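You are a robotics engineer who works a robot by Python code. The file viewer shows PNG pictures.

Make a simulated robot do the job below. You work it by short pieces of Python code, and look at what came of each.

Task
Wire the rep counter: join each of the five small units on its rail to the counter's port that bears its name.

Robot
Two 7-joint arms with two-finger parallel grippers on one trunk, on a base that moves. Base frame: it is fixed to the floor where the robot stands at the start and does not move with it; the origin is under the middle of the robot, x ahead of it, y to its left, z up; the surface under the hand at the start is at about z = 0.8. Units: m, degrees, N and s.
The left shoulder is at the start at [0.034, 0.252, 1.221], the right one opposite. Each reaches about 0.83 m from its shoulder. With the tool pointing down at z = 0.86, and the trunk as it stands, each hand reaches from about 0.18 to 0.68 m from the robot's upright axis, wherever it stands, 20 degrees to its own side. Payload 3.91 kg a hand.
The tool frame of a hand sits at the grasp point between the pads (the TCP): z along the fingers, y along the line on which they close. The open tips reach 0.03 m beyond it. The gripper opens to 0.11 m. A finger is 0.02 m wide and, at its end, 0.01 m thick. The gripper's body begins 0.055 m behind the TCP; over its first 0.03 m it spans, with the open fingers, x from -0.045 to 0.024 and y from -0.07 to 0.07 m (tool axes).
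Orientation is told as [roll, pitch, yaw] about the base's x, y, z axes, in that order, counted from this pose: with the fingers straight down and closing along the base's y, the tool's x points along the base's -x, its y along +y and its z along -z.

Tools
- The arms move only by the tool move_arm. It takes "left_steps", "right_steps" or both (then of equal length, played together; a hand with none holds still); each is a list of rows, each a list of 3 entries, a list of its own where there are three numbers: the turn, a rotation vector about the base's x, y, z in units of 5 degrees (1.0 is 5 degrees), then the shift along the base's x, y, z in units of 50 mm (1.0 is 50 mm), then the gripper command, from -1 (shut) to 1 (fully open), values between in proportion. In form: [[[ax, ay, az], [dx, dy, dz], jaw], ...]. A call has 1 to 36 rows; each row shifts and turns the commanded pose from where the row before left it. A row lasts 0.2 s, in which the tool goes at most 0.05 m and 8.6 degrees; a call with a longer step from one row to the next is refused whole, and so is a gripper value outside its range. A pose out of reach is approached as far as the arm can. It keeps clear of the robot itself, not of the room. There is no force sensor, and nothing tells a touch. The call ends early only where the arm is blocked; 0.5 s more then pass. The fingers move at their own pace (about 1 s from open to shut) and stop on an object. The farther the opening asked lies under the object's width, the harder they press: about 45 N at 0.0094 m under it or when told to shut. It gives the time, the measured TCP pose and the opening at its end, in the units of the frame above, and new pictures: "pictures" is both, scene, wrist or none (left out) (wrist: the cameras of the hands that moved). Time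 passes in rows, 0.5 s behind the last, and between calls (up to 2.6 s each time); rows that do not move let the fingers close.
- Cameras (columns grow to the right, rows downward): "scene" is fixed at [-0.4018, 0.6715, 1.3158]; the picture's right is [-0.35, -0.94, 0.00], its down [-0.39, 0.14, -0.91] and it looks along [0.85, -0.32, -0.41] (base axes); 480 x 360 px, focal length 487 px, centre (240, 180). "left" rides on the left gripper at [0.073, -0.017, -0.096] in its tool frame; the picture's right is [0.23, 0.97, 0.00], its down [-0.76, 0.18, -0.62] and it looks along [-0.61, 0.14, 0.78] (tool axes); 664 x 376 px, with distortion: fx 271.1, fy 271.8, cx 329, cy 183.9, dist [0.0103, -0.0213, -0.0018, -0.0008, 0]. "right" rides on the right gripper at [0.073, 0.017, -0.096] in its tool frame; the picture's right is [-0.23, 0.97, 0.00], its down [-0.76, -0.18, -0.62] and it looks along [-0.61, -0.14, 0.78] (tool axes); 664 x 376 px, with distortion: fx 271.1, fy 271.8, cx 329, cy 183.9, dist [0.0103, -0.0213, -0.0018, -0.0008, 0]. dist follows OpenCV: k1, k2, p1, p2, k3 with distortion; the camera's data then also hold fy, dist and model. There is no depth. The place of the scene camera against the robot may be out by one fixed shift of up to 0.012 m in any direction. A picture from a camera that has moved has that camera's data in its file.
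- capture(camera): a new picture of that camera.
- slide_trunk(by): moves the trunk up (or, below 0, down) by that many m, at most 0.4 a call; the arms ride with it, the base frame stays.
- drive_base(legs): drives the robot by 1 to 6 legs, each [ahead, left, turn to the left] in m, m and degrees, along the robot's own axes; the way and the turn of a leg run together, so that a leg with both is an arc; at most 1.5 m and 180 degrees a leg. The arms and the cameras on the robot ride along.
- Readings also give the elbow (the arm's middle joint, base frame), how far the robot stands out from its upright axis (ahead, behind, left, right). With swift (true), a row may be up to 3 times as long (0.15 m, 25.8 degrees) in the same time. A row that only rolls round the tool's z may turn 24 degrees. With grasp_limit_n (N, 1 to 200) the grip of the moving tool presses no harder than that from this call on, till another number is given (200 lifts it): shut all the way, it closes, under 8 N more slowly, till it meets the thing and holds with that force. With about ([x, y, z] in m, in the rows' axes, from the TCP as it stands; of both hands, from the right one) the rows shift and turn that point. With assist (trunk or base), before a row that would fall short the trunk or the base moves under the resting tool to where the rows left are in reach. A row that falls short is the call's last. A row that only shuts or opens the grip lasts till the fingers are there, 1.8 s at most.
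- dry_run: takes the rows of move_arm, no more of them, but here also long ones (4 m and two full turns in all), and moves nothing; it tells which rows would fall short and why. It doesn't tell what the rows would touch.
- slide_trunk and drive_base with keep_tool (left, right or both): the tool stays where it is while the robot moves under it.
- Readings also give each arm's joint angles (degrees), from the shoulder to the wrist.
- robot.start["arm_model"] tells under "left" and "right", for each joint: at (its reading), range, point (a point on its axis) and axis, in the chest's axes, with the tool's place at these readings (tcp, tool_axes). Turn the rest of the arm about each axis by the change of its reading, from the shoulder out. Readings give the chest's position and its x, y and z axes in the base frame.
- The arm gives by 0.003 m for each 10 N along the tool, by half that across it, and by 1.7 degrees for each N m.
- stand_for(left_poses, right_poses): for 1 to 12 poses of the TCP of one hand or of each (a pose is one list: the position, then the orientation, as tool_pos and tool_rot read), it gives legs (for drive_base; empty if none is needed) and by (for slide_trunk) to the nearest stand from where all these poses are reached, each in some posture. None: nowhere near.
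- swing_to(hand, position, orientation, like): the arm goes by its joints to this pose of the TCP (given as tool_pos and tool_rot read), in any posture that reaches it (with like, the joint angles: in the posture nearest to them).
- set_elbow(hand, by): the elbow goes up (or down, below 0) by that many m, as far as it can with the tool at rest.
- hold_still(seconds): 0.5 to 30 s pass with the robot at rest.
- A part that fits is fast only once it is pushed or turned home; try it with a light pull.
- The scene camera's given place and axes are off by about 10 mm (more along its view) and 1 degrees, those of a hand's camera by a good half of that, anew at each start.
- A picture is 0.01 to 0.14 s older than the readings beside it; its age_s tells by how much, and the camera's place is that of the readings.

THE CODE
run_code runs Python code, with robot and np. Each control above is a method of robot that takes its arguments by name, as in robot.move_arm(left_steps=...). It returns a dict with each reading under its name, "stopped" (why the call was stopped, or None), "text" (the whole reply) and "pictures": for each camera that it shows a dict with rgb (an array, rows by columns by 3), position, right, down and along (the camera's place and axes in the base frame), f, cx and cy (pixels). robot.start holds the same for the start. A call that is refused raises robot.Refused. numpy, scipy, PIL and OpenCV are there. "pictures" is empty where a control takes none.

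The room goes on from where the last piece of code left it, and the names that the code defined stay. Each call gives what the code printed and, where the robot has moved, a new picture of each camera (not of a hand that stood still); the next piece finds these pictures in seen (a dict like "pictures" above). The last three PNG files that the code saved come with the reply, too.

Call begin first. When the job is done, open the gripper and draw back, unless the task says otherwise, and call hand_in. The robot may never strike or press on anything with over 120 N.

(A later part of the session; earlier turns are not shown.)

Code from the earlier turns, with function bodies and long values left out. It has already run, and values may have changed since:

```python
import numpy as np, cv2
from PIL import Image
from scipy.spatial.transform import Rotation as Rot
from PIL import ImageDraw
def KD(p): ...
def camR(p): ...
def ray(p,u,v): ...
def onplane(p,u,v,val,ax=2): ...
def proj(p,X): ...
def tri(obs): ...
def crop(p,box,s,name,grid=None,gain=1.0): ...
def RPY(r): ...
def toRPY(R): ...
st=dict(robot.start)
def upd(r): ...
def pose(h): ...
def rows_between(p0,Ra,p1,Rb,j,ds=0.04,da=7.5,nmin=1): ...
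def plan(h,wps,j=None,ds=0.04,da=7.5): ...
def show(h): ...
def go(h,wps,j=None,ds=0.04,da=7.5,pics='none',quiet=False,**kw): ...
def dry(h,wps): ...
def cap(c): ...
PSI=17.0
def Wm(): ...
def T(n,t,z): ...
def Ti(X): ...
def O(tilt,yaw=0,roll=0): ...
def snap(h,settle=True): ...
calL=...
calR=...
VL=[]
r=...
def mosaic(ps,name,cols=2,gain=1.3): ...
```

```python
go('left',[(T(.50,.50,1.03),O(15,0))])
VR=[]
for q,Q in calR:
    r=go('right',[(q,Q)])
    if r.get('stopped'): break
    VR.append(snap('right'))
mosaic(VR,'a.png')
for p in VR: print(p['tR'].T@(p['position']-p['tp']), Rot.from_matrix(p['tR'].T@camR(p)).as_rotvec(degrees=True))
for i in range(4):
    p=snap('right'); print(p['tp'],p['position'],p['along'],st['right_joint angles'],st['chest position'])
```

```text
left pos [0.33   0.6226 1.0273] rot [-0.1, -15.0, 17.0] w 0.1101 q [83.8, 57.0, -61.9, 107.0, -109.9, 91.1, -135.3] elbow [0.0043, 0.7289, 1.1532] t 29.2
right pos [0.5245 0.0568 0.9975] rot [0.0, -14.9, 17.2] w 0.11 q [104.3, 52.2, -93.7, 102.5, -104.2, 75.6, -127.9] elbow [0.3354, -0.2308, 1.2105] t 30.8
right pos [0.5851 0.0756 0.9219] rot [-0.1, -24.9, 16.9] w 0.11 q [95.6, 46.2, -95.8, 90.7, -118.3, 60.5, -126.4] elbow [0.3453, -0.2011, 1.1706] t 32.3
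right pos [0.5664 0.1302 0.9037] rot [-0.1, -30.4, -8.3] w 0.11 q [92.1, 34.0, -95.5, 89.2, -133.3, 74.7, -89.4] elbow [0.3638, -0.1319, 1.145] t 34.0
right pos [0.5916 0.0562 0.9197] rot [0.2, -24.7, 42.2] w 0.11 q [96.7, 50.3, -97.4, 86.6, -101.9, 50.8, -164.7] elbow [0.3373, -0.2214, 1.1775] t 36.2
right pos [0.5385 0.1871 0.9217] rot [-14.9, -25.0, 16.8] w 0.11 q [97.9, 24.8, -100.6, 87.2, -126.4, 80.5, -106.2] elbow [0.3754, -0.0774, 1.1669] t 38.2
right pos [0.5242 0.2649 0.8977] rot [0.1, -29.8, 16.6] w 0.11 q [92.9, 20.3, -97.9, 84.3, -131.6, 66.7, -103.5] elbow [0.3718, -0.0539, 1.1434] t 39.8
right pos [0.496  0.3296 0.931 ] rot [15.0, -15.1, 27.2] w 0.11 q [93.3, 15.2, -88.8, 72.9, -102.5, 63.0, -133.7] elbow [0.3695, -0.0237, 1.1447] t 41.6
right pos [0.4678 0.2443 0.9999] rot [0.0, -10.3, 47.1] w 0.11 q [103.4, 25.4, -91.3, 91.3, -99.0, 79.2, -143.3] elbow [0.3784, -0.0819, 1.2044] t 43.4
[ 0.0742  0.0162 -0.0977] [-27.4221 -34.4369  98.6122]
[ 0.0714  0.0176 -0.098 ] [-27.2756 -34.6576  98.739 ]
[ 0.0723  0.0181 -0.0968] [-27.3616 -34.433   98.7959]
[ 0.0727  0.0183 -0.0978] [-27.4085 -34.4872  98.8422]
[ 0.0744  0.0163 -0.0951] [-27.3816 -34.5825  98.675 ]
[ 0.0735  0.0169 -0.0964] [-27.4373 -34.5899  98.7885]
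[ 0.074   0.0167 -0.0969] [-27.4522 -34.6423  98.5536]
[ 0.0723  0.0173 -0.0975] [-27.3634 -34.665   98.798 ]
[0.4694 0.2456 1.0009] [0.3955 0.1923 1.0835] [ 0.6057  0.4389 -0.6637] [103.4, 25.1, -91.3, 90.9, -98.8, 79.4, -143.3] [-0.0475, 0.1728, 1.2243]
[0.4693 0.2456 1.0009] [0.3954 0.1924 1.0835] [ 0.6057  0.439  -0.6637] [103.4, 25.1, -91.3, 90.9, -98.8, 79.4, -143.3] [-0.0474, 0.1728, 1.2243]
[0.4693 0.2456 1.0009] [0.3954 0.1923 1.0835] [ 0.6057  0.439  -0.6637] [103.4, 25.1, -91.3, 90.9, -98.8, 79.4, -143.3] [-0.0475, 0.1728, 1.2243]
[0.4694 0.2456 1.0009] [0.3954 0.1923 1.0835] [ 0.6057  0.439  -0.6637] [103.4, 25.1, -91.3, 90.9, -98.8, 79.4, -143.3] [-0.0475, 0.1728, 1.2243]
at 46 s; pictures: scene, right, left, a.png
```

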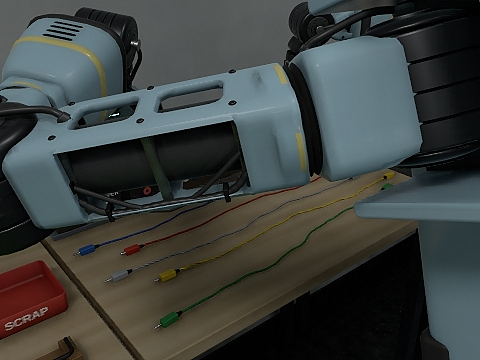

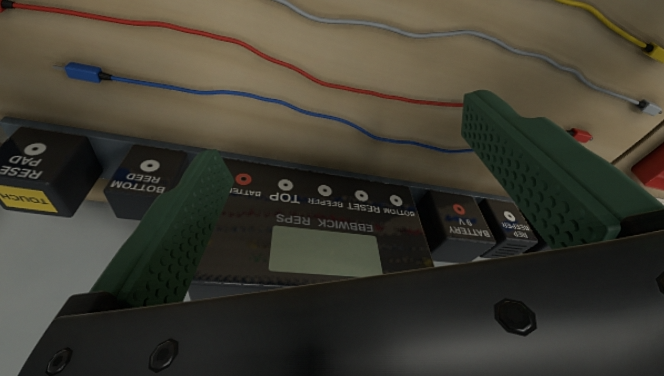

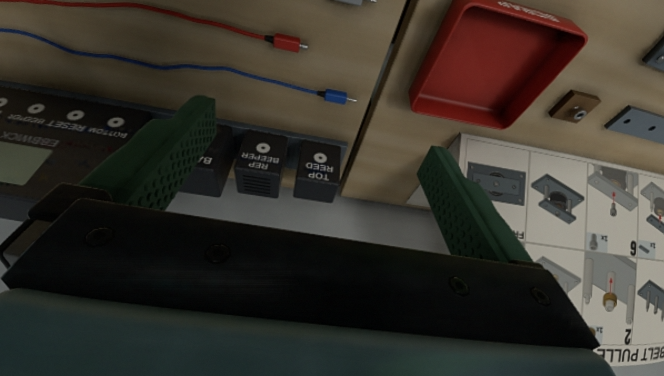

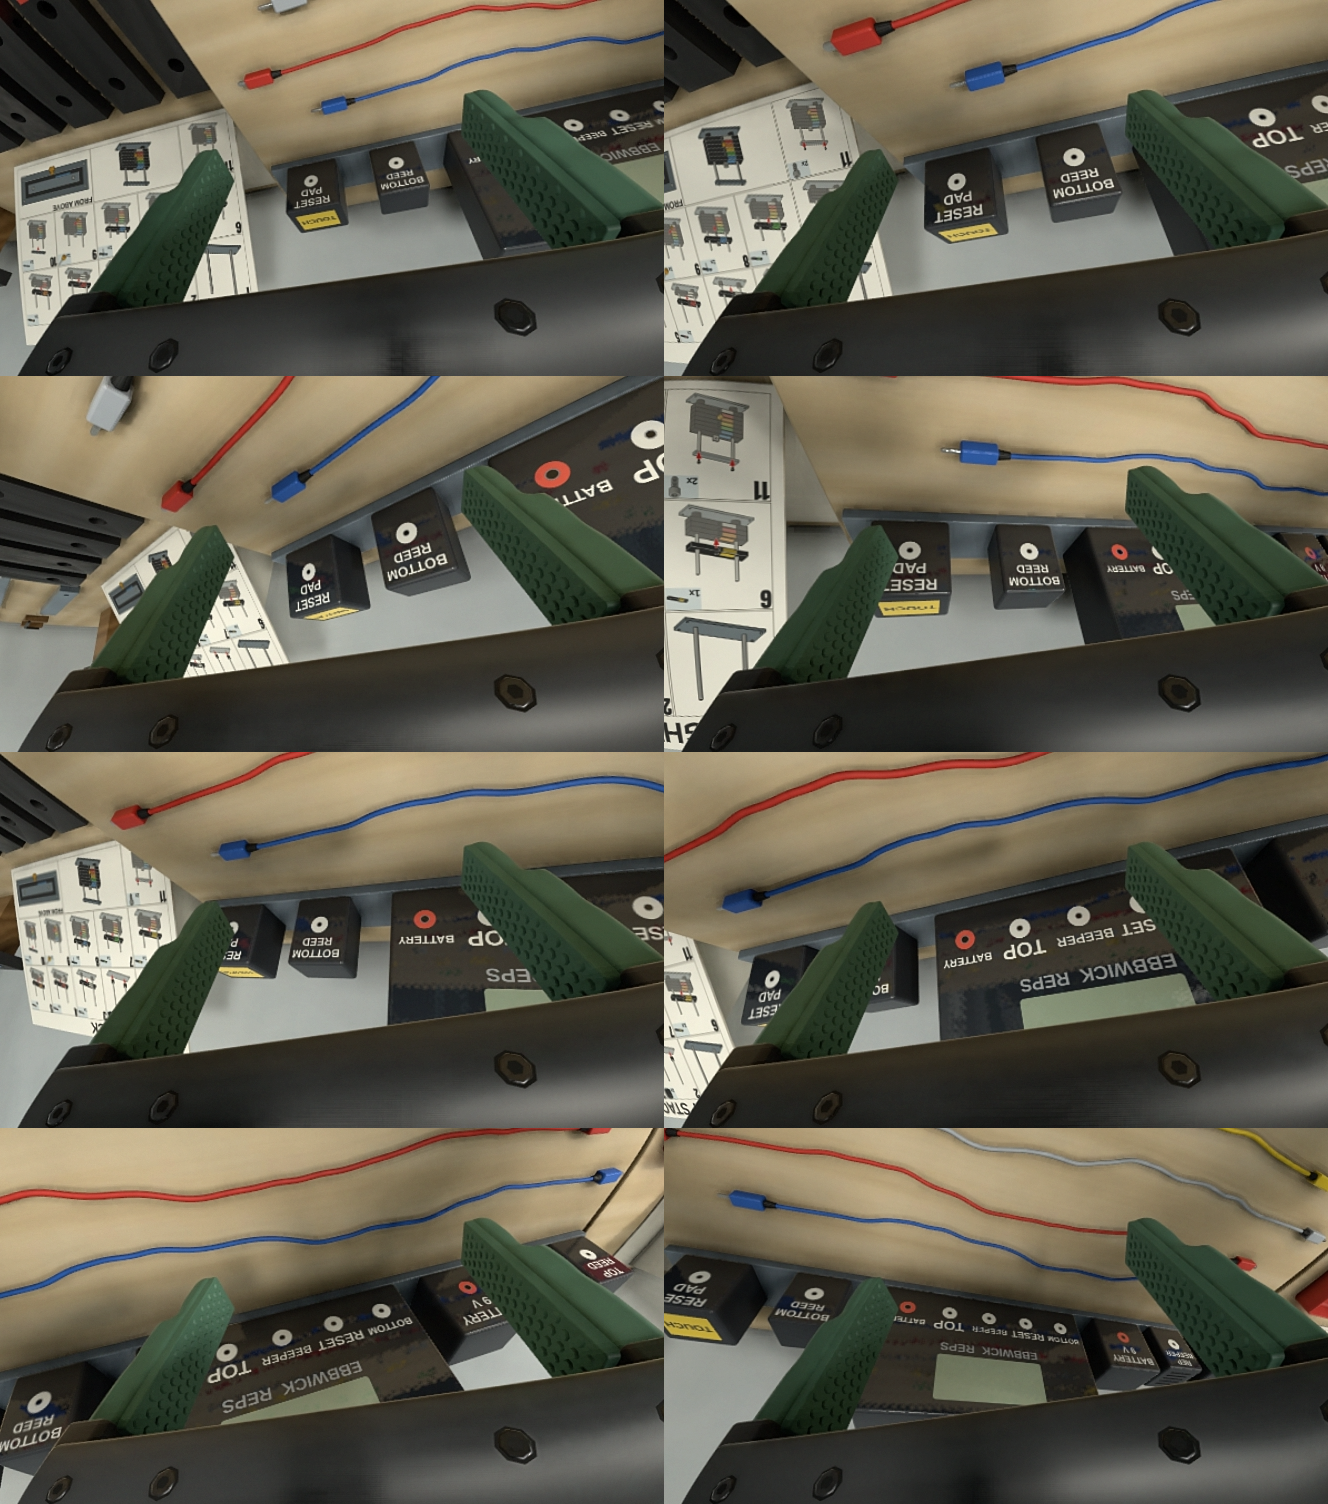

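```python
def rings(p,up=4):
    rgb=p['rgb'].astype(np.float32)
    g=rgb[...,0]
    G=cv2.resize(g,None,fx=up,fy=up,interpolation=cv2.INTER_CUBIC)
    out=[]
    # candidates: dark dots surrounded by bright
    g1=cv2.GaussianBlur(g,(0,0),0.7)
    cl=cv2.morphologyEx(g1,cv2.MORPH_CLOSE,cv2.getStructuringElement(cv2.MORPH_ELLIPSE,(9,9)))
    bh=cl-g1
    mx=cv2.dilate(bh,np.ones((5,5)))
    ys,xs=np.where((bh==mx)&(bh>25))
    for x,y in zip(xs,ys):
        Rr_=26
        x0,y0=max(0,x-Rr_),max(0,y-Rr_)
        sub=G[y0*up:(y+Rr_)*up,x0*up:(x+Rr_)*up]
        hi=cl[y,x]; lo=np.percentile(sub,25)
        if hi<lo*1.8 or hi<60: continue
        m=(sub>(hi+lo)/2).astype(np.uint8)
        cs,hh=cv2.findContours(m,cv2.RETR_CCOMP,cv2.CHAIN_APPROX_NONE)
        if hh is None: continue
        pt=((x-x0+.5)*up,(y-y0+.5)*up)
        for c,hrow in zip(cs,hh[0]):
            if hrow[3]<0 or len(c)<8: continue
            if cv2.pointPolygonTest(c,pt,True)<-2: continue
            oc=cs[hrow[3]]
            if len(oc)<40: continue
            e=cv2.fitEllipse(oc); A=cv2.contourArea(oc); Ae=np.pi*e[1][0]*e[1][1]/4
            Mh=cv2.moments(c)
            if Mh['m00']<=0: continue
            hc=np.array([Mh['m10'],Mh['m01']])/Mh['m00']
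            ratio=Mh['m00']/A
            # ellipse residual
            a=np.radians(e[2]);Rm=np.array([[np.cos(a),np.sin(a)],[-np.sin(a),np.cos(a)]])
            q=(oc[:,0]-e[0])@Rm.T/(np.array(e[1])/2); res=np.std(np.linalg.norm(q,axis=1))
            if res<0.035 and ratio<0.16 and np.linalg.norm(hc-e[0])<0.12*max(e[1]) and min(e[1])>7*up:
                f=lambda c_:(np.array(c_)+.5)/up-.5+[x0,y0]
                o=dict(c=f(e[0]),hole=f(hc),ax=np.array(e[1])/up,res=res,ratio=ratio)
                if not any(np.linalg.norm(o['c']-k['c'])<3 for k in out): out.append(o)
    return out
SOCK={'uTOP':T(.683,.505,.857),'uBEEP':T(.683,.435,.857),'uBATT':T(.68,.349,.86),'cBOT':T(.68,.25,.86),'cRES':T(.68,.202,.86),'cBEEP':T(.68,.154,.86),'cTOP':T(.68,.106,.86),'cBATT':T(.68,.058,.86),'uBOT':T(.683,-.044,.865),'uRES':T(.683,-.149,.865)}
def assoc(p,rs,tol=0.022):
    o={}
    for r_ in rs:
        X=None
        oo,d=ray(p,*r_['c'])
        best=min(SOCK,key=lambda k:np.linalg.norm(np.cross(SOCK[k]-oo,d)))
        e=np.linalg.norm(np.cross(SOCK[best]-oo,d))
        if e<tol: o[best]=r_; r_['e']=e
    return o
for p in VL+VR:
    p['obs']=assoc(p,rings(p))
    print(p['h'],{k:(tuple(v['c'].round(1)),round(v['e']*1000)) for k,v in p['obs'].items()})
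```

```text
left {'cBEEP': ((np.float64(38.2), np.float64(113.1)), 12), 'cRES': ((np.float64(81.3), np.float64(120.5)), 11), 'cBOT': ((np.float64(125.4), np.float64(128.2)), 10), 'uBEEP': ((np.float64(284.4), np.float64(156.1)), 8), 'uTOP': ((np.float64(345.6), np.float64(166.8)), 15)}
left {'cBOT': ((np.float64(50.5), np.float64(114.1)), 14), 'uBEEP': ((np.float64(276.0), np.float64(152.5)), 10), 'uTOP': ((np.float64(360.7), np.float64(167.0)), 14)}
left {'uBEEP': ((np.float64(297.5), np.float64(167.4)), 11), 'uTOP': ((np.float64(364.2), np.float64(192.6)), 12)}
left {'uTOP': ((np.float64(384.4), np.float64(159.4)), 19), 'uBEEP': ((np.float64(300.5), np.float64(164.0)), 13), 'uBATT': ((np.float64(221.2), np.float64(168.3)), 14), 'cBEEP': ((np.float64(61.1), np.float64(176.9)), 9)}
left {'cBEEP': ((np.float64(33.5), np.float64(156.5)), 9), 'uBATT': ((np.float64(296.2), np.float64(162.5)), 10), 'uBEEP': ((np.float64(379.1), np.float64(164.3)), 10)}
left {'cBATT': ((np.float64(72.2), np.float64(125.8)), 10), 'cRES': ((np.float64(253.0), np.float64(157.0)), 9), 'cBOT': ((np.float64(308.5), np.float64(166.6)), 10), 'uBATT': ((np.float64(411.6), np.float64(184.3)), 14), 'uBEEP': ((np.float64(496.9), np.float64(198.7)), 12), 'uTOP': ((np.float64(565.6), np.float64(210.6)), 12)}
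left {'uRES': ((np.float64(104.4), np.float64(144.9)), 18), 'cBATT': ((np.float64(248.8), np.float64(178.1)), 5), 'cTOP': ((np.float64(290.8), np.float64(187.6)), 4), 'cBEEP': ((np.float64(336.1), np.float64(197.9)), 4), 'cRES': ((np.float64(385.6), np.float64(209.1)), 6), 'uBATT': ((np.float64(562.4), np.float64(248.9)), 12)}
left {'uTOP': ((np.float64(626.9), np.float64(125.0)), 12), 'uBEEP': ((np.float64(543.2), np.float64(142.3)), 8), 'cBOT': ((np.float64(372.8), np.float64(177.2)), 4), 'cRES': ((np.float64(335.5), np.float64(184.7)), 4), 'cBEEP': ((np.float64(301.1), np.float64(191.6)), 5), 'cTOP': ((np.float64(268.8), np.float64(198.2)), 6), 'cBATT': ((np.float64(238.7), np.float64(204.3)), 7)}
right {'cRES': ((np.float64(619.2), np.float64(115.1)), 3), 'cBEEP': ((np.float64(573.1), np.float64(124.9)), 3), 'uBOT': ((np.float64(395.7), np.float64(162.6)), 3), 'uRES': ((np.float64(310.6), np.float64(180.6)), 3)}
right {'cTOP': ((np.float64(597.8), np.float64(117.0)), 5), 'uBOT': ((np.float64(409.7), np.float64(156.8)), 6), 'uRES': ((np.float64(292.2), np.float64(181.5)), 3)}
right {'cBATT': ((np.float64(552.1), np.float64(98.1)), 4), 'uBOT': ((np.float64(406.1), np.float64(156.6)), 13), 'uRES': ((np.float64(308.3), np.float64(195.6)), 13)}
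right {'uRES': ((np.float64(245.4), np.float64(174.1)), 11), 'uBOT': ((np.float64(364.7), np.float64(175.0)), 12), 'cBATT': ((np.float64(455.1), np.float64(175.6)), 12)}
right {'cRES': ((np.float64(647.5), np.float64(155.3)), 8), 'cBATT': ((np.float64(424.4), np.float64(166.8)), 5), 'uBOT': ((np.float64(319.1), np.float64(172.2)), 12)}
right {'cBEEP': ((np.float64(414.2), np.float64(163.7)), 6), 'cTOP': ((np.float64(355.4), np.float64(176.0)), 5), 'cBATT': ((np.float64(300.7), np.float64(187.3)), 4), 'uRES': ((np.float64(107.8), np.float64(226.9)), 9)}
right {'uTOP': ((np.float64(587.7), np.float64(126.0)), 14), 'uBATT': ((np.float64(467.2), np.float64(159.1)), 3), 'cBOT': ((np.float64(381.0), np.float64(182.5)), 3), 'cRES': ((np.float64(333.2), np.float64(195.4)), 4), 'cBEEP': ((np.float64(281.7), np.float64(209.2)), 6), 'cTOP': ((np.float64(226.4), np.float64(224.2)), 7), 'uBOT': ((np.float64(38.7), np.float64(273.9)), 1)}
right {'uRES': ((np.float64(35.1), np.float64(148.8)), 8), 'uBOT': ((np.float64(149.8), np.float64(165.4)), 6), 'cBATT': ((np.float64(243.3), np.float64(178.8)), 12), 'cTOP': ((np.float64(285.3), np.float64(184.6)), 10), 'cBEEP': ((np.float64(324.5), np.float64(190.2)), 8), 'cRES': ((np.float64(361.3), np.float64(195.4)), 6), 'cBOT': ((np.float64(395.8), np.float64(200.2)), 3), 'uBATT': ((np.float64(458.8), np.float64(209.1)), 2)}
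at 46 s; pictures: none, as the robot has not moved
```

```python
from scipy.optimize import least_squares
VL[3]['obs']['cTOP']=VL[3]['obs'].pop('cBEEP')
names=list(SOCK)
def meanR(Rs): return Rot.from_matrix(np.array(Rs)).mean().as_matrix()
NOM={}
for h,VV in (('left',VL),('right',VR)):
    NOM[h]=(np.mean([p['tR'].T@(p['position']-p['tp']) for p in VV],0),meanR([p['tR'].T@camR(p) for p in VV]))
print(NOM)
def orth(M): 
    U,_,Vt=np.linalg.svd(M); return U@Vt
def campose(p,mode):
    if mode=='cam': return np.array(p['position']),orth(camR(p))
    c,Rc=NOM[p['h']]; a=p['tp']+p['tR']@c; B=p['tR']@Rc
    if mode=='tool': return a,B
    return (a+p['position'])/2,meanR([B,orth(camR(p))])
def projc(p,C,Rc,X):
    K,D=KD(p); c=(np.atleast_2d(X)-C)@Rc
    x=c[:,0]/c[:,2];y=c[:,1]/c[:,2];r2=x*x+y*y
    k=1+D[0]*r2+D[1]*r2*r2
    xd=x*k+2*D[2]*x*y+D[3]*(r2+2*x*x); yd=y*k+D[2]*(r2+2*y*y)+2*D[3]*x*y
    return np.stack([K[0,0]*xd+K[0,2],K[1,1]*yd+K[1,2]],1)
def BA(VV,mode,sp=None,sr=None,spx=0.2):
    base=[campose(p,mode) for p in VV]
    def unpack(x):
        X={k:x[3*i:3*i+3] for i,k in enumerate(names)}
        M={'left':x[30:36],'right':x[36:42]}
        return X,M,x[42:].reshape(-1,6)
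    def f(x,ret=False):
        X,M,E=unpack(x); res=[];px=[]
        for i,p in enumerate(VV):
            C,Rc=base[i]; m=M[p['h']]
            C=C+Rc@m[:3]; Rc=Rc@Rot.from_rotvec(m[3:]).as_matrix()
            if sp: C=C+E[i,:3]; Rc=Rot.from_rotvec(E[i,3:]).as_matrix()@Rc
            ks=list(p['obs'])
            if ks: px.append((projc(p,C,Rc,np.array([X[k] for k in ks]))-np.array([p['obs'][k]['c'] for k in ks])).ravel())
        if ret: return px
        res=[np.concatenate(px)/spx]
        for h in M: res+=[M[h][:3]/0.005,M[h][3:]/0.01]
        if sp: res+=[(E[:,:3]/sp).ravel(),(E[:,3:]/np.radians(sr)).ravel()]
        return np.concatenate(res)
    x0=np.concatenate([np.concatenate([SOCK[k] for k in names]),np.zeros(12+(6*len(VV) if sp else 0))])
    s=least_squares(f,x0,x_scale=0.001)
    px=np.concatenate(f(s.x,True)); print(mode,'rms px',px.std(),'max',abs(px).max(),'cost',s.cost)
    return unpack(s.x),s
for mode in ('cam','tool','avg'):
    (X,M,E),s=BA(VL+VR,mode)
    print({h:(M[h][:3]*1000,np.degrees(M[h][3:])) for h in M})
(X,M,E),s=BA(VL+VR,'cam',0.0007,0.1)
print({h:(M[h][:3]*1000,np.degrees(M[h][3:])) for h in M}); print(E[:,:3].std(0),np.degrees(E[:,3:]).std(0))
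for k in names: print(k,Ti(X[k]))
```

```text
{'left': (array([ 0.0734, -0.0164, -0.0952]), array([[ 0.2276, -0.7617, -0.6067],
       [ 0.9738,  0.1784,  0.1414],
       [ 0.0006, -0.6229,  0.7823]])), 'right': (array([ 0.0731,  0.0172, -0.097 ]), array([[-0.227 , -0.7616, -0.607 ],
       [ 0.9739, -0.1772, -0.1419],
       [ 0.0006, -0.6234,  0.7819]]))}
cam rms px 0.49613494743523184 max 1.378722255549036 cost 447.1893027677371
{'left': (array([1.8118, 3.0873, 2.1244]), array([-0.0664, -0.0598,  0.2376])), 'right': (array([-4.3551, -2.1381, 20.632 ]), array([-0.1514,  0.4008,  0.4923]))}
tool rms px 0.4740278667750047 max 1.6708448565189542 cost 410.4337870349654
{'left': (array([2.246 , 1.9332, 3.0003]), array([ 0.1828, -0.1171,  0.1703])), 'right': (array([-5.93  , -5.1466, 21.3971]), array([-0.3197,  0.4287,  0.4348]))}
avg rms px 0.31794230841714977 max 0.9686214121097976 cost 190.20716134890958
{'left': (array([2.0298, 2.5161, 2.5612]), array([ 0.0592, -0.0886,  0.2041])), 'right': (array([-5.1291, -3.6413, 21.0153]), array([-0.2352,  0.4143,  0.4639]))}
cam rms px 0.0409090801181537 max 0.09793482536156262 cost 25.554676965524568
{'left': (array([2.3668, 5.1833, 1.7106]), array([ 0.0913, -0.0455,  0.1772])), 'right': (array([-3.3376, -0.7567, 19.9316]), array([-0.1426,  0.269 ,  0.4572]))}
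[0.0005 0.0004 0.0004] [0.0497 0.033  0.0429]
uTOP [0.6895 0.5216 0.8455]
uBEEP [0.6918 0.4415 0.8456]
uBATT [0.6945 0.3514 0.8456]
cBOT [0.6977 0.2515 0.8455]
cRES [0.6992 0.2014 0.8455]
cBEEP [0.7007 0.1514 0.8455]
cTOP [0.702  0.1013 0.8456]
cBATT [0.7035 0.0514 0.8456]
uBOT [ 0.7065 -0.0485  0.8456]
uRES [ 0.7099 -0.1585  0.8455]
at 46 s; pictures: none, as the robot has not moved
```

```python
(X,M,E),s=BA(VL+VR,'avg',0.0005,0.06,spx=0.06)
print({h:(M[h][:3]*1000,np.degrees(M[h][3:])) for h in M}); print(E[:,:3].std(0),np.degrees(E[:,3:]).std(0))
J=s.jac; cov=np.linalg.inv(J.T@J); print(np.sqrt(np.diag(cov))[:42]*1000)
d=X['uTOP']-X['uRES']; PSI=float(np.degrees(np.arctan2(-d[0],d[1]))); print(PSI)
SOCK={k:X[k].copy() for k in names}
for k in names: print(k,Ti(X[k]))
MM={h:M[h].copy() for h in M}
HE={}
for h in NOM:
    c,Rc=NOM[h]; HE[h]=(c+Rc@MM[h][:3],Rc@Rot.from_rotvec(MM[h][3:]).as_matrix()); print(h,HE[h][0])
def cal(p):
    C,Rc=campose(p,'avg'); m=MM[p['h']]
    p['C']=C+Rc@m[:3]; p['Rc']=Rc@Rot.from_rotvec(m[3:]).as_matrix(); return p
for i,p in enumerate(VL+VR):
    cal(p); p['C']=p['C']+E[i,:3]; p['Rc']=Rot.from_rotvec(E[i,3:]).as_matrix()@p['Rc']
def cray(p,u,v):
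    K,D=KD(p); n=cv2.undistortPoints(np.array([[[u,v]]],float),K,D)[0,0]; return np.array([n[0],n[1],1.])
def ray2(p,u,v):
    d=p['Rc']@cray(p,u,v); return p['C'],d/np.linalg.norm(d)
def pj(p,X): return projc(p,p['C'],p['Rc'],X)
def tri2(obs):
    A=np.zeros((3,3));b=np.zeros(3)
    for p,u,v in obs:
        o,d=ray2(p,u,v);M_=np.eye(3)-np.outer(d,d);A+=M_;b+=M_@o
    X=np.linalg.solve(A,b)
    return X,[ (pj(p,X)[0]-[u,v]).round(1) for p,u,v in obs]
def onz(p,u,v,z):
    o,d=ray2(p,u,v); return o+d*(z-o[2])/d[2]
def hcat(ims,name):
    W=sum(i.width for i in ims);H=max(i.height for i in ims);I=Image.new('RGB',(W,H));x=0
    for i in ims: I.paste(i,(x,0));x+=i.width
    if name: I.save(name)
    return I
hcat([crop(VL[6],(150,80,240,190),7,None,10,2),crop(VL[0],(400,125,490,235),7,None,10,2)],'a.png')
hcat([crop(VR[0],(160,130,250,240),7,None,10,1.5),crop(VR[0],(450,75,540,185),7,None,10,1.5)],'b.png')
hcat([crop(VL[3],(335,25,435,85),8,None,10,1.5),crop(VR[3],(265,45,365,105),8,None,10,1.3)],'c.png')
```

```text
avg rms px 0.025445178385411955 max 0.08942585106098022 cost 43.340093142868824
{'left': (array([2.2734, 4.4233, 2.2965]), array([ 0.1812, -0.0273,  0.17  ])), 'right': (array([-3.7058, -1.6478, 20.8357]), array([-0.085 ,  0.3315,  0.4384]))}
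[0.0003 0.0004 0.0003] [0.0288 0.0192 0.0528]
[0.6584 0.6295 0.9953 0.5933 0.5702 0.9701 0.532  0.552  0.9539 0.4941 0.5312 0.9505 0.4863 0.5292 0.9594 0.4877 0.5291 0.9642 0.5066 0.534  0.9691
 0.519  0.5437 0.971  0.5667 0.5723 0.9787 0.7082 0.6238 1.02   0.5507 0.9408 0.5681 1.4256 1.0673 1.0985 0.5364 0.9126 0.5637 1.335  1.0891 1.1068]
18.758077977493976
uTOP [0.7048 0.5    0.8443]
uBEEP [0.7047 0.4199 0.8443]
uBATT [0.7048 0.3298 0.8443]
cBOT [0.7048 0.2299 0.8443]
cRES [0.7048 0.1797 0.8442]
cBEEP [0.7048 0.1297 0.8442]
cTOP [0.7048 0.0797 0.8442]
cBATT [0.7047 0.0297 0.8443]
uBOT [ 0.7047 -0.0701  0.8442]
uRES [ 0.7048 -0.1801  0.8441]
left [ 0.0691 -0.013  -0.0962]
right [ 0.0626  0.0109 -0.0797]
at 46 s; pictures: a.png, b.png, c.png
```

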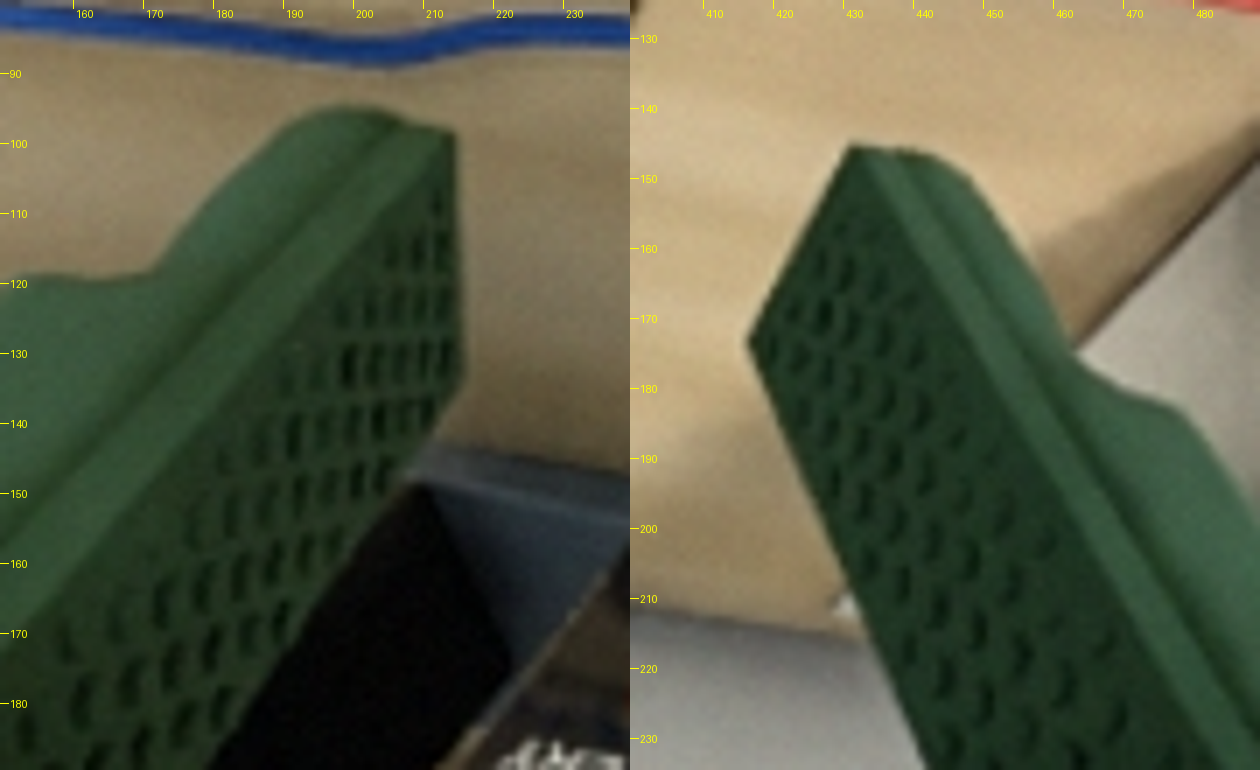

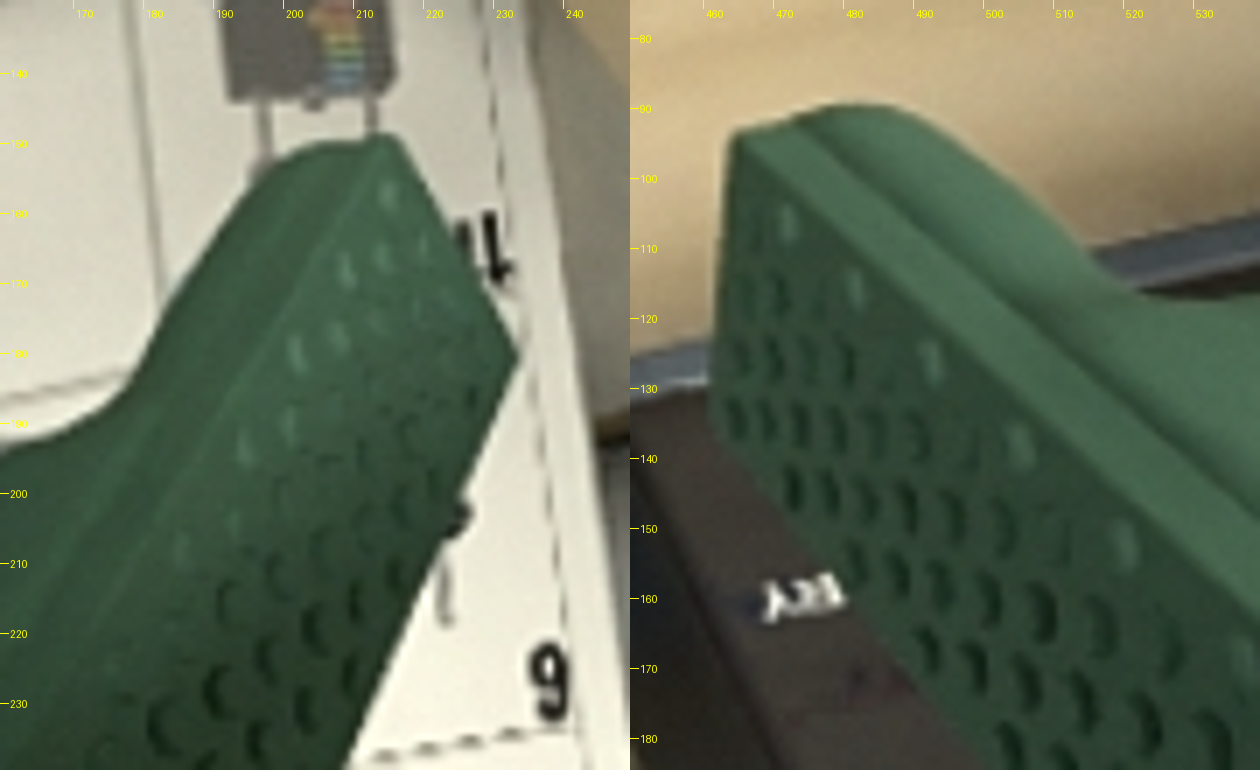

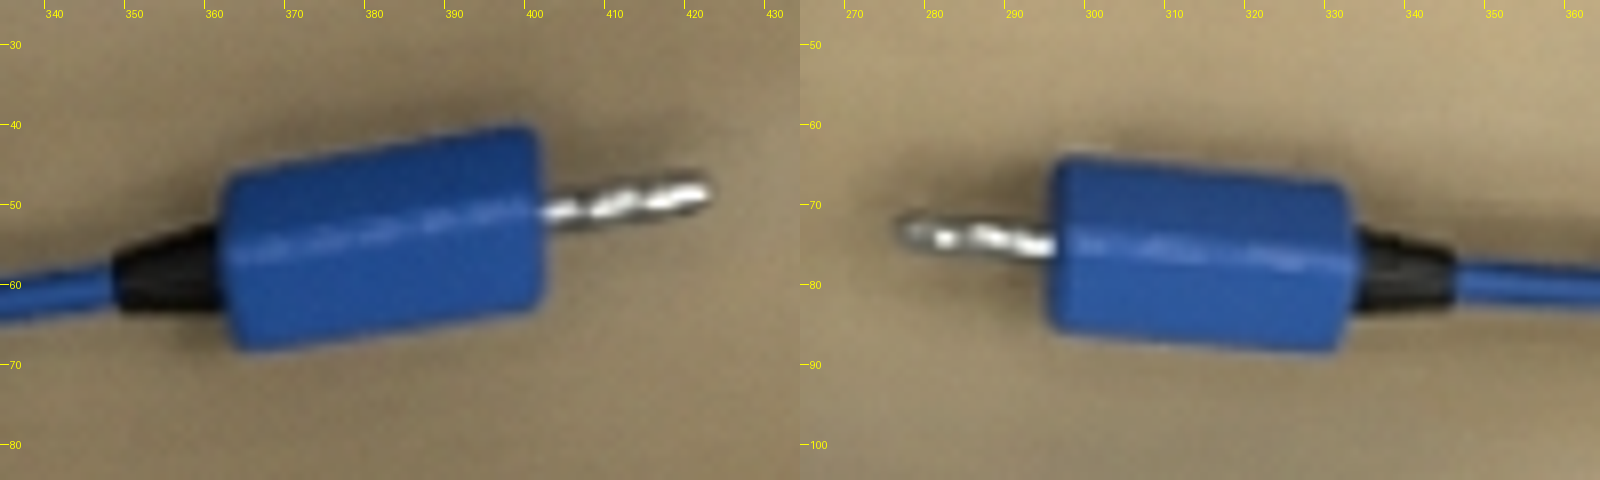

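```python
tips={'left':[(214.3,98.3),(216,134.5),(431,145.2),(416.3,173.5)],'right':[(215.8,148.5),(233.8,180.3),(464,93.3),(460.3,136.5)]}
for h,p in (('left',VL[0]),('right',VR[0])):
    c,Rc=HE[h]
    for i,(u,v) in enumerate(tips[h]):
        d=Rc@cray(p,u,v); y=-.055 if i<2 else .055
        print(h,c+d*(y-c[1])/d[1])
    def f(x):
        P=np.array([[x[0]+x[3],x[1]-.055,x[2]],[x[0]-x[3],x[1]-.055,x[2]],[x[0]+x[3],x[1]+.055,x[2]],[x[0]-x[3],x[1]+.055,x[2]]])
        return (projc(p,c,Rc,P)-tips[h]).ravel()
    s=least_squares(f,[0,0,.03,.01]); print(h,s.x,s.fun)
def colmask(rgb,col):
    a=rgb.astype(np.float32)+3; s=a.sum(2); r,g,b=a[...,0]/s,a[...,1]/s,a[...,2]/s
    return dict(blue=b-r,red=r-g,green=g-r,yellow=(r+g)/2-b,grey=b-r)[col]
# silhouette sample of the blue left plug
for i,p in enumerate(VL[:4]):
    print(i,pj(p,T(.61,.495,.807)))
hcat([crop(VL[1],(360,50,440,100),8,None,10,1.5),crop(VL[0],(335,80,400,125),8,None,10,1.5)],'a.png')
hcat([crop(VR[1],(280,50,360,100),8,None,10,1.3),crop(VR[0],(300,85,365,125),8,None,10,1.3)],'b.png')
```

```text
left [ 0.0099 -0.055   0.03  ]
left [-0.0101 -0.055   0.0308]
left [0.0111 0.055  0.027 ]
left [-0.0073  0.055   0.0267]
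left [0.0011 0.0007 0.0282 0.0095] [ 0.2438  0.2851 -0.2974 -0.179   0.2669 -0.2271 -0.2536  0.0986]
right [ 0.0097 -0.055   0.0304]
right [-0.0094 -0.055   0.0301]
right [0.0117 0.055  0.0264]
right [-0.0082  0.055   0.0268]
right [0.0007 0.0009 0.0287 0.0098] [-0.3645 -0.0671  0.5499  0.8542 -0.2954  0.1913  0.1904 -0.9064]
0 [[362.2462  86.235 ]]
1 [[393.3682  53.1386]]
2 [[439.8759 121.508 ]]
3 [[365.384   33.8957]]
at 46 s; pictures: a.png, b.png
```

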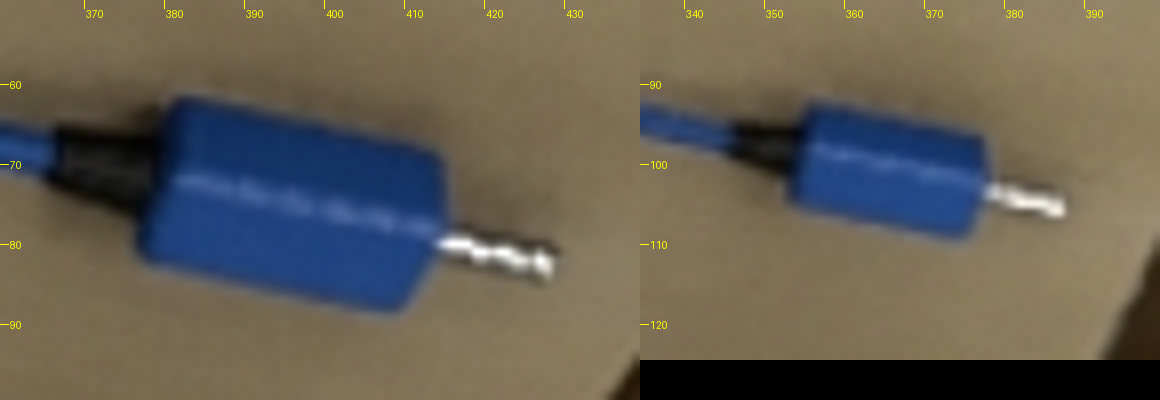

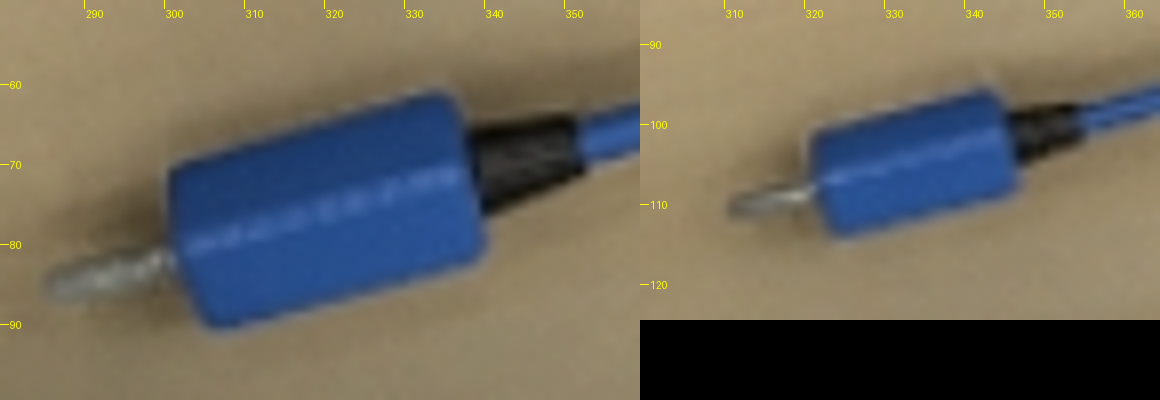

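```python
from scipy import ndimage as ndi
TH=np.linspace(0,2*np.pi,24,endpoint=False); DIRS=np.stack([np.cos(TH),np.sin(TH)],1)
def feat(rgb,col):
    a=rgb.astype(np.float32); r,g,b=a[...,0],a[...,1],a[...,2]
    return dict(blue=b-1.15*r,red=r-1.5*g,green=g-1.25*r,yellow=(r+g)/2-1.9*b,grey=b-0.86*r)[col]
def blob(p,col,uv,rad=45,up=4,frac=0.4):
    u,v=int(uv[0]),int(uv[1]); H_,W_=p['rgb'].shape[:2]
    if not(8<u<W_-8 and 8<v<H_-8): return None
    x0,y0=max(0,u-rad),max(0,v-rad)
    F=cv2.GaussianBlur(feat(p['rgb'],col),(0,0),0.5)[y0:v+rad,x0:u+rad]
    hi=np.median(F[v-y0-3:v-y0+4,u-x0-3:u-x0+4]); lo=np.median(F)
    if hi-lo<8: return None
    G=cv2.resize(F,None,fx=up,fy=up,interpolation=cv2.INTER_CUBIC)
    m=(G>lo+frac*(hi-lo)).astype(np.uint8)
    m=cv2.morphologyEx(m,cv2.MORPH_OPEN,cv2.getStructuringElement(cv2.MORPH_ELLIPSE,(2*up+1,2*up+1)))
    lab,n=ndi.label(m); l=lab[(v-y0)*up,(u-x0)*up]
    if l==0: return None
    ys,xs=np.where(lab==l)
    if xs.min()==0 or ys.min()==0 or xs.max()==m.shape[1]-1 or ys.max()==m.shape[0]-1: return None
    return cv2.convexHull(np.stack([(xs+.5)/up-.5+x0,(ys+.5)/up-.5+y0],1).astype(np.float32))[:,0]
CORN=np.array([[i,j,k] for i in(-1,1) for j in(-1,1) for k in(-1,1)],float)
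def boxsup(p,c,Rb,dims,r=0.0012):
    P=c+(CORN*(np.array(dims)/2-r))@Rb.T
    uv=pj(p,P); z=(P-p['C'])@p['Rc'][:,2]
    return ((uv@DIRS.T)+(r*271/z)[:,None]).max(0)
def Rz(a): return Rot.from_euler('z',a,degrees=True).as_matrix()
def fitplug(ps,col,c0,yaw0,dims=None,z=None,verbose=True):
    obs=[]
    for p in ps:
        if ((c0-p['C'])@p['Rc'][:,2])<0.03: continue
        uv=pj(p,c0)[0]; b=blob(p,col,uv)
        if b is not None: obs.append((p,(b@DIRS.T).max(0)))
    def un(x):
        c=np.array([x[0],x[1],x[2] if z is None else z]); return c,Rz(x[3]),(x[4:7] if dims is None else dims)
    def f(x):
        c,Rb,dm=un(x); return np.concatenate([boxsup(p,c,Rb,dm)-h for p,h in obs]+[(x[2:3]-c0[2])*1e-3,(x[4:7]-[.026,.013,.013])*1e-3])
    s=least_squares(f,[*c0,yaw0,.026,.013,.013],x_scale=[.001]*3+[1]+[.001]*3,loss='soft_l1',f_scale=0.4)
    c,Rb,dm=un(s.x)
    if verbose: print(col,len(obs),'views c',Ti(c),'yaw',round(s.x[3]-PSI,1),'dims',np.array(dm)*1000,'rms',[round(float(np.sqrt(np.mean(a**2))),2) for a in s.fun[:-4].reshape(-1,24)])
    return c,s.x[3],dm
c0,_=tri2([(VL[1],396,75),(VL[0],365.5,101),(VL[3],382.5,54)]);print(Ti(c0),_)
fitplug(VL,'blue',c0,PSI+90)
c1,_=tri2([(VR[1],320,76),(VR[0],334,105),(VR[3],314.5,76)]);print(Ti(c1),_)
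fitplug(VR,'blue',c1,PSI-90)
for o in ([(VL[1],428.5,82.8),(VL[0],387.8,105.7),(VL[3],423,48.3)],[(VR[1],285,85.5),(VR[0],310.5,110.8),(VR[3],276.5,73.3)]):
    X_,e=tri2(o); print(Ti(X_),e)
fitplug(VL,'red',onz(VL[0],318,43,.806),PSI+90)
fitplug(VR,'red',onz(VR[0],258,79,.806),PSI-90)
```

```text
[0.6285 0.5045 0.8053] [array([-0.1,  0.1]), array([ 0.1, -0.2]), array([0.1, 0.3])]
blue 7 views c [0.6282 0.5044 0.8062] yaw 89.6 dims [27.2924 11.5812 10.7256] rms [0.34, 0.39, 0.64, 0.65, 0.62, 0.67, 0.5]
[ 0.6285 -0.1277  0.805 ] [array([ 0.2, -0.1]), array([-0.2, -0.3]), array([-0.1,  0.5])]
blue 6 views c [ 0.6282 -0.1276  0.8058] yaw -90.1 dims [27.5568 10.9881 11.0825] rms [0.53, 0.45, 0.61, 0.66, 0.5, 0.52]
[0.6293 0.532  0.8048] [array([ 0.2, -0.1]), array([-0.2, -0. ]), array([0.1, 0.2])]
[ 0.6281 -0.1552  0.8056] [array([0.1, 0.2]), array([ 0. , -0.1]), array([-0. , -0.1])]
red 3 views c [0.574  0.4386 0.8061] yaw 90.5 dims [26.878  11.9248 10.826 ] rms [0.55, 0.55, 0.57]
red 4 views c [ 0.575  -0.1933  0.8052] yaw -89.7 dims [26.9142 11.8857 10.7399] rms [0.27, 0.42, 0.78, 0.79]
at 46 s; pictures: none, as the robot has not moved
```

```python
dry('right',[(T(.5,-.05,1.0),O(55,85))])
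go('right',[(T(.5,-.05,1.0),O(55,85))])
go('left',[(T(.5,.28,.95),O(25,0))],j=-0.5)
a=cal(snap('right')); b=cal(snap('left'))
im=Image.fromarray(np.clip(a['rgb'][::-1,::-1]*1.3,0,255).astype(np.uint8)).resize((1328,752),Image.BICUBIC); im.save('a.png')
```

```text
5 right hand would fall short: row 3, 4, 5 (row 3: joint 7 at its end (1 is at the shoulder); short by 0.027 m and 14.0 degrees; another posture of the arm reaches the last pose; with assist the robot looks for a place from which the rows are in reach)
right pos [0.4769 0.194  0.9982] rot [6.1, -27.5, 66.3] w 0.11 q [106.7, 43.0, -99.6, 101.8, -89.6, 52.7, -172.7] elbow [0.3547, -0.1784, 1.2178] t 47.4
left pos [0.383  0.4275 0.9519] rot [0.0, -24.9, 19.0] w 0.0273 q [78.3, 30.7, -72.7, 108.7, -136.2, 92.0, -107.9] elbow [0.1109, 0.6367, 1.0826] t 49.1
at 50 s; pictures: scene, right, left, a.png
```

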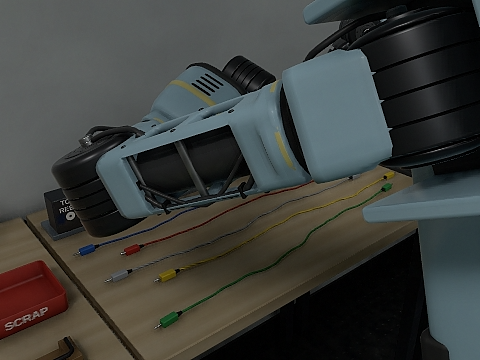

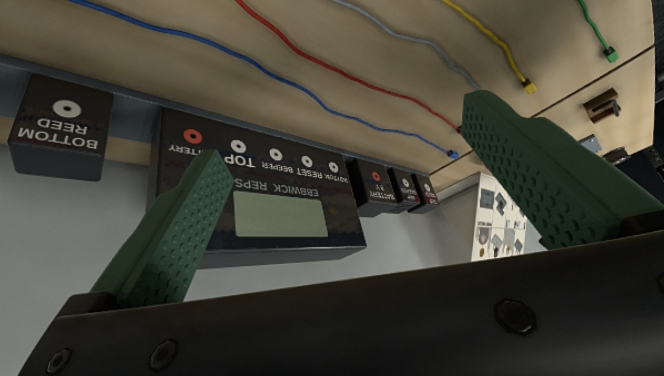

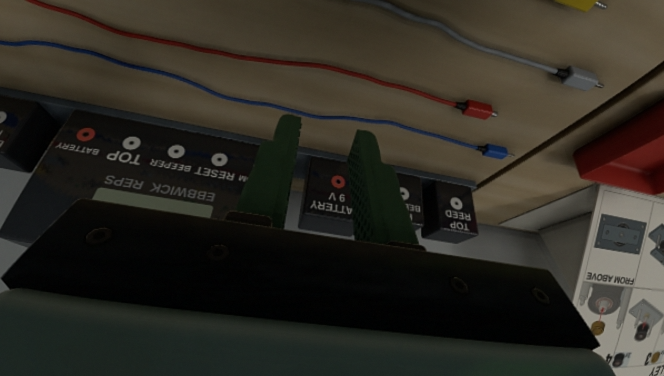

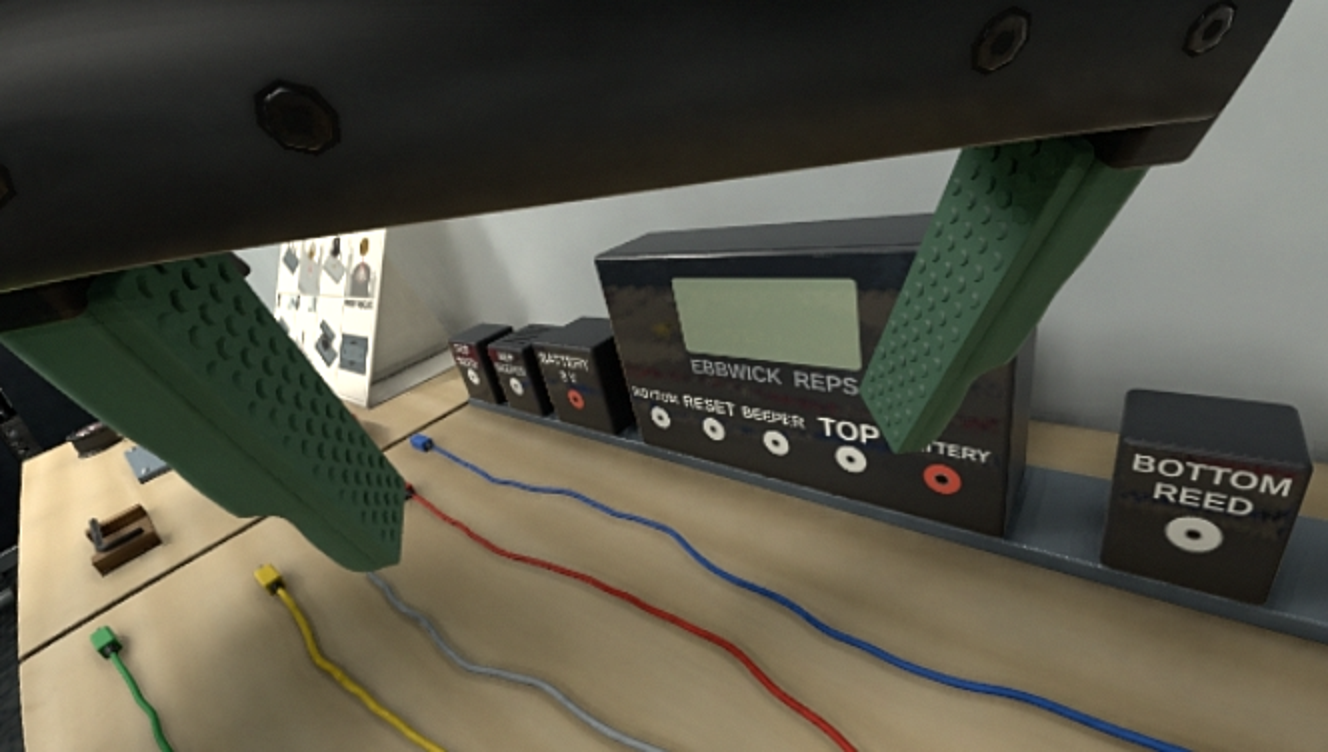

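```python
for tl,yw,n in ((55,30,.45),(55,20,.45),(50,35,.48),(60,25,.5)):
    dry('right',[(T(n,.0,.97),O(tl,yw))])
dry('left',[(T(.60,.28,.97),O(25,0))])
dry('left',[(T(.45,.33,.97),O(55,-20))])
dry('left',[(T(.45,.33,.97),O(55,-35))])
```

```text
3 every row is in reach
3 right hand would fall short: row 3 (row 3: joint 5 at its end (1 is at the shoulder); short by 0.004 m and 2.0 degrees; another posture of the arm reaches the last pose; with assist the robot looks for a place from which the rows are in reach)
2 every row is in reach
3 every row is in reach
2 every row is in reach
3 left hand would fall short: row 3 (row 3: joint 5 at its end (1 is at the shoulder); short by 0.01 m and 5.0 degrees; another posture of the arm reaches the last pose; with assist the robot looks for a place from which the rows are in reach)
4 every row is in reach
at 50 s; pictures: scene
```

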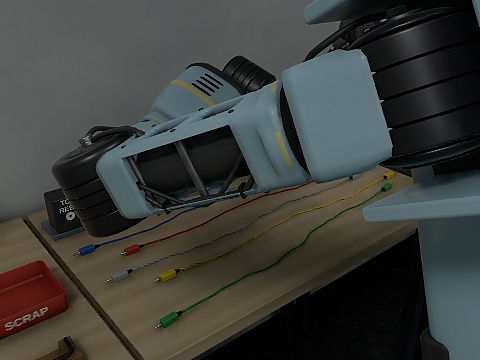

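```python
go('right',[(T(.47,-.03,.97),O(55,33))])
go('left',[(T(.60,.24,.90),O(25,-15))])
a=cal(snap('right')); b=cal(snap('left'))
def flipview(p,name,s=2,gain=1.3,pts=None,lines=None):
    I=Image.fromarray(np.clip(p['rgb']*gain,0,255).astype(np.uint8)).resize((664*s,376*s),Image.BICUBIC)
    d=ImageDraw.Draw(I)
    if pts is not None:
        for u,v in (pj(p,pts)+.5)*s: d.ellipse([u-2,v-2,u+2,v+2],outline=(255,0,255))
    for l in (lines or []):
        d.line([tuple(x) for x in (pj(p,l)+.5)*s],fill=(255,0,255))
    I=I.rotate(180); 
    if name: I.save(name)
    return I
tp,tR=b['tp'],b['tR']
box=[np.array([[-.045,y,-.055],[.024,y,-.055],[.024,y,-.085],[-.045,y,-.085],[-.045,y,-.055]])@tR.T+tp for y in(-.07,.07)]
flipview(a,'a.png',lines=box+[np.array([[0,0,.03],[0,0,-.2]])@tR.T+tp],gain=1.6)
```

```text
right pos [0.454  0.1228 0.9705] rot [-0.2, -55.3, 51.6] w 0.11 q [84.0, 64.1, -91.9, 125.4, -155.8, 34.9, -123.4] elbow [0.2824, -0.2914, 1.1519] t 51.5
left pos [0.4915 0.4214 0.8985] rot [0.0, -25.2, 3.7] w 0.0273 q [80.6, 19.5, -75.9, 78.3, -132.3, 71.3, -134.6] elbow [0.1536, 0.5874, 1.0833] t 52.7
at 54 s; pictures: scene, right, left, a.png
```

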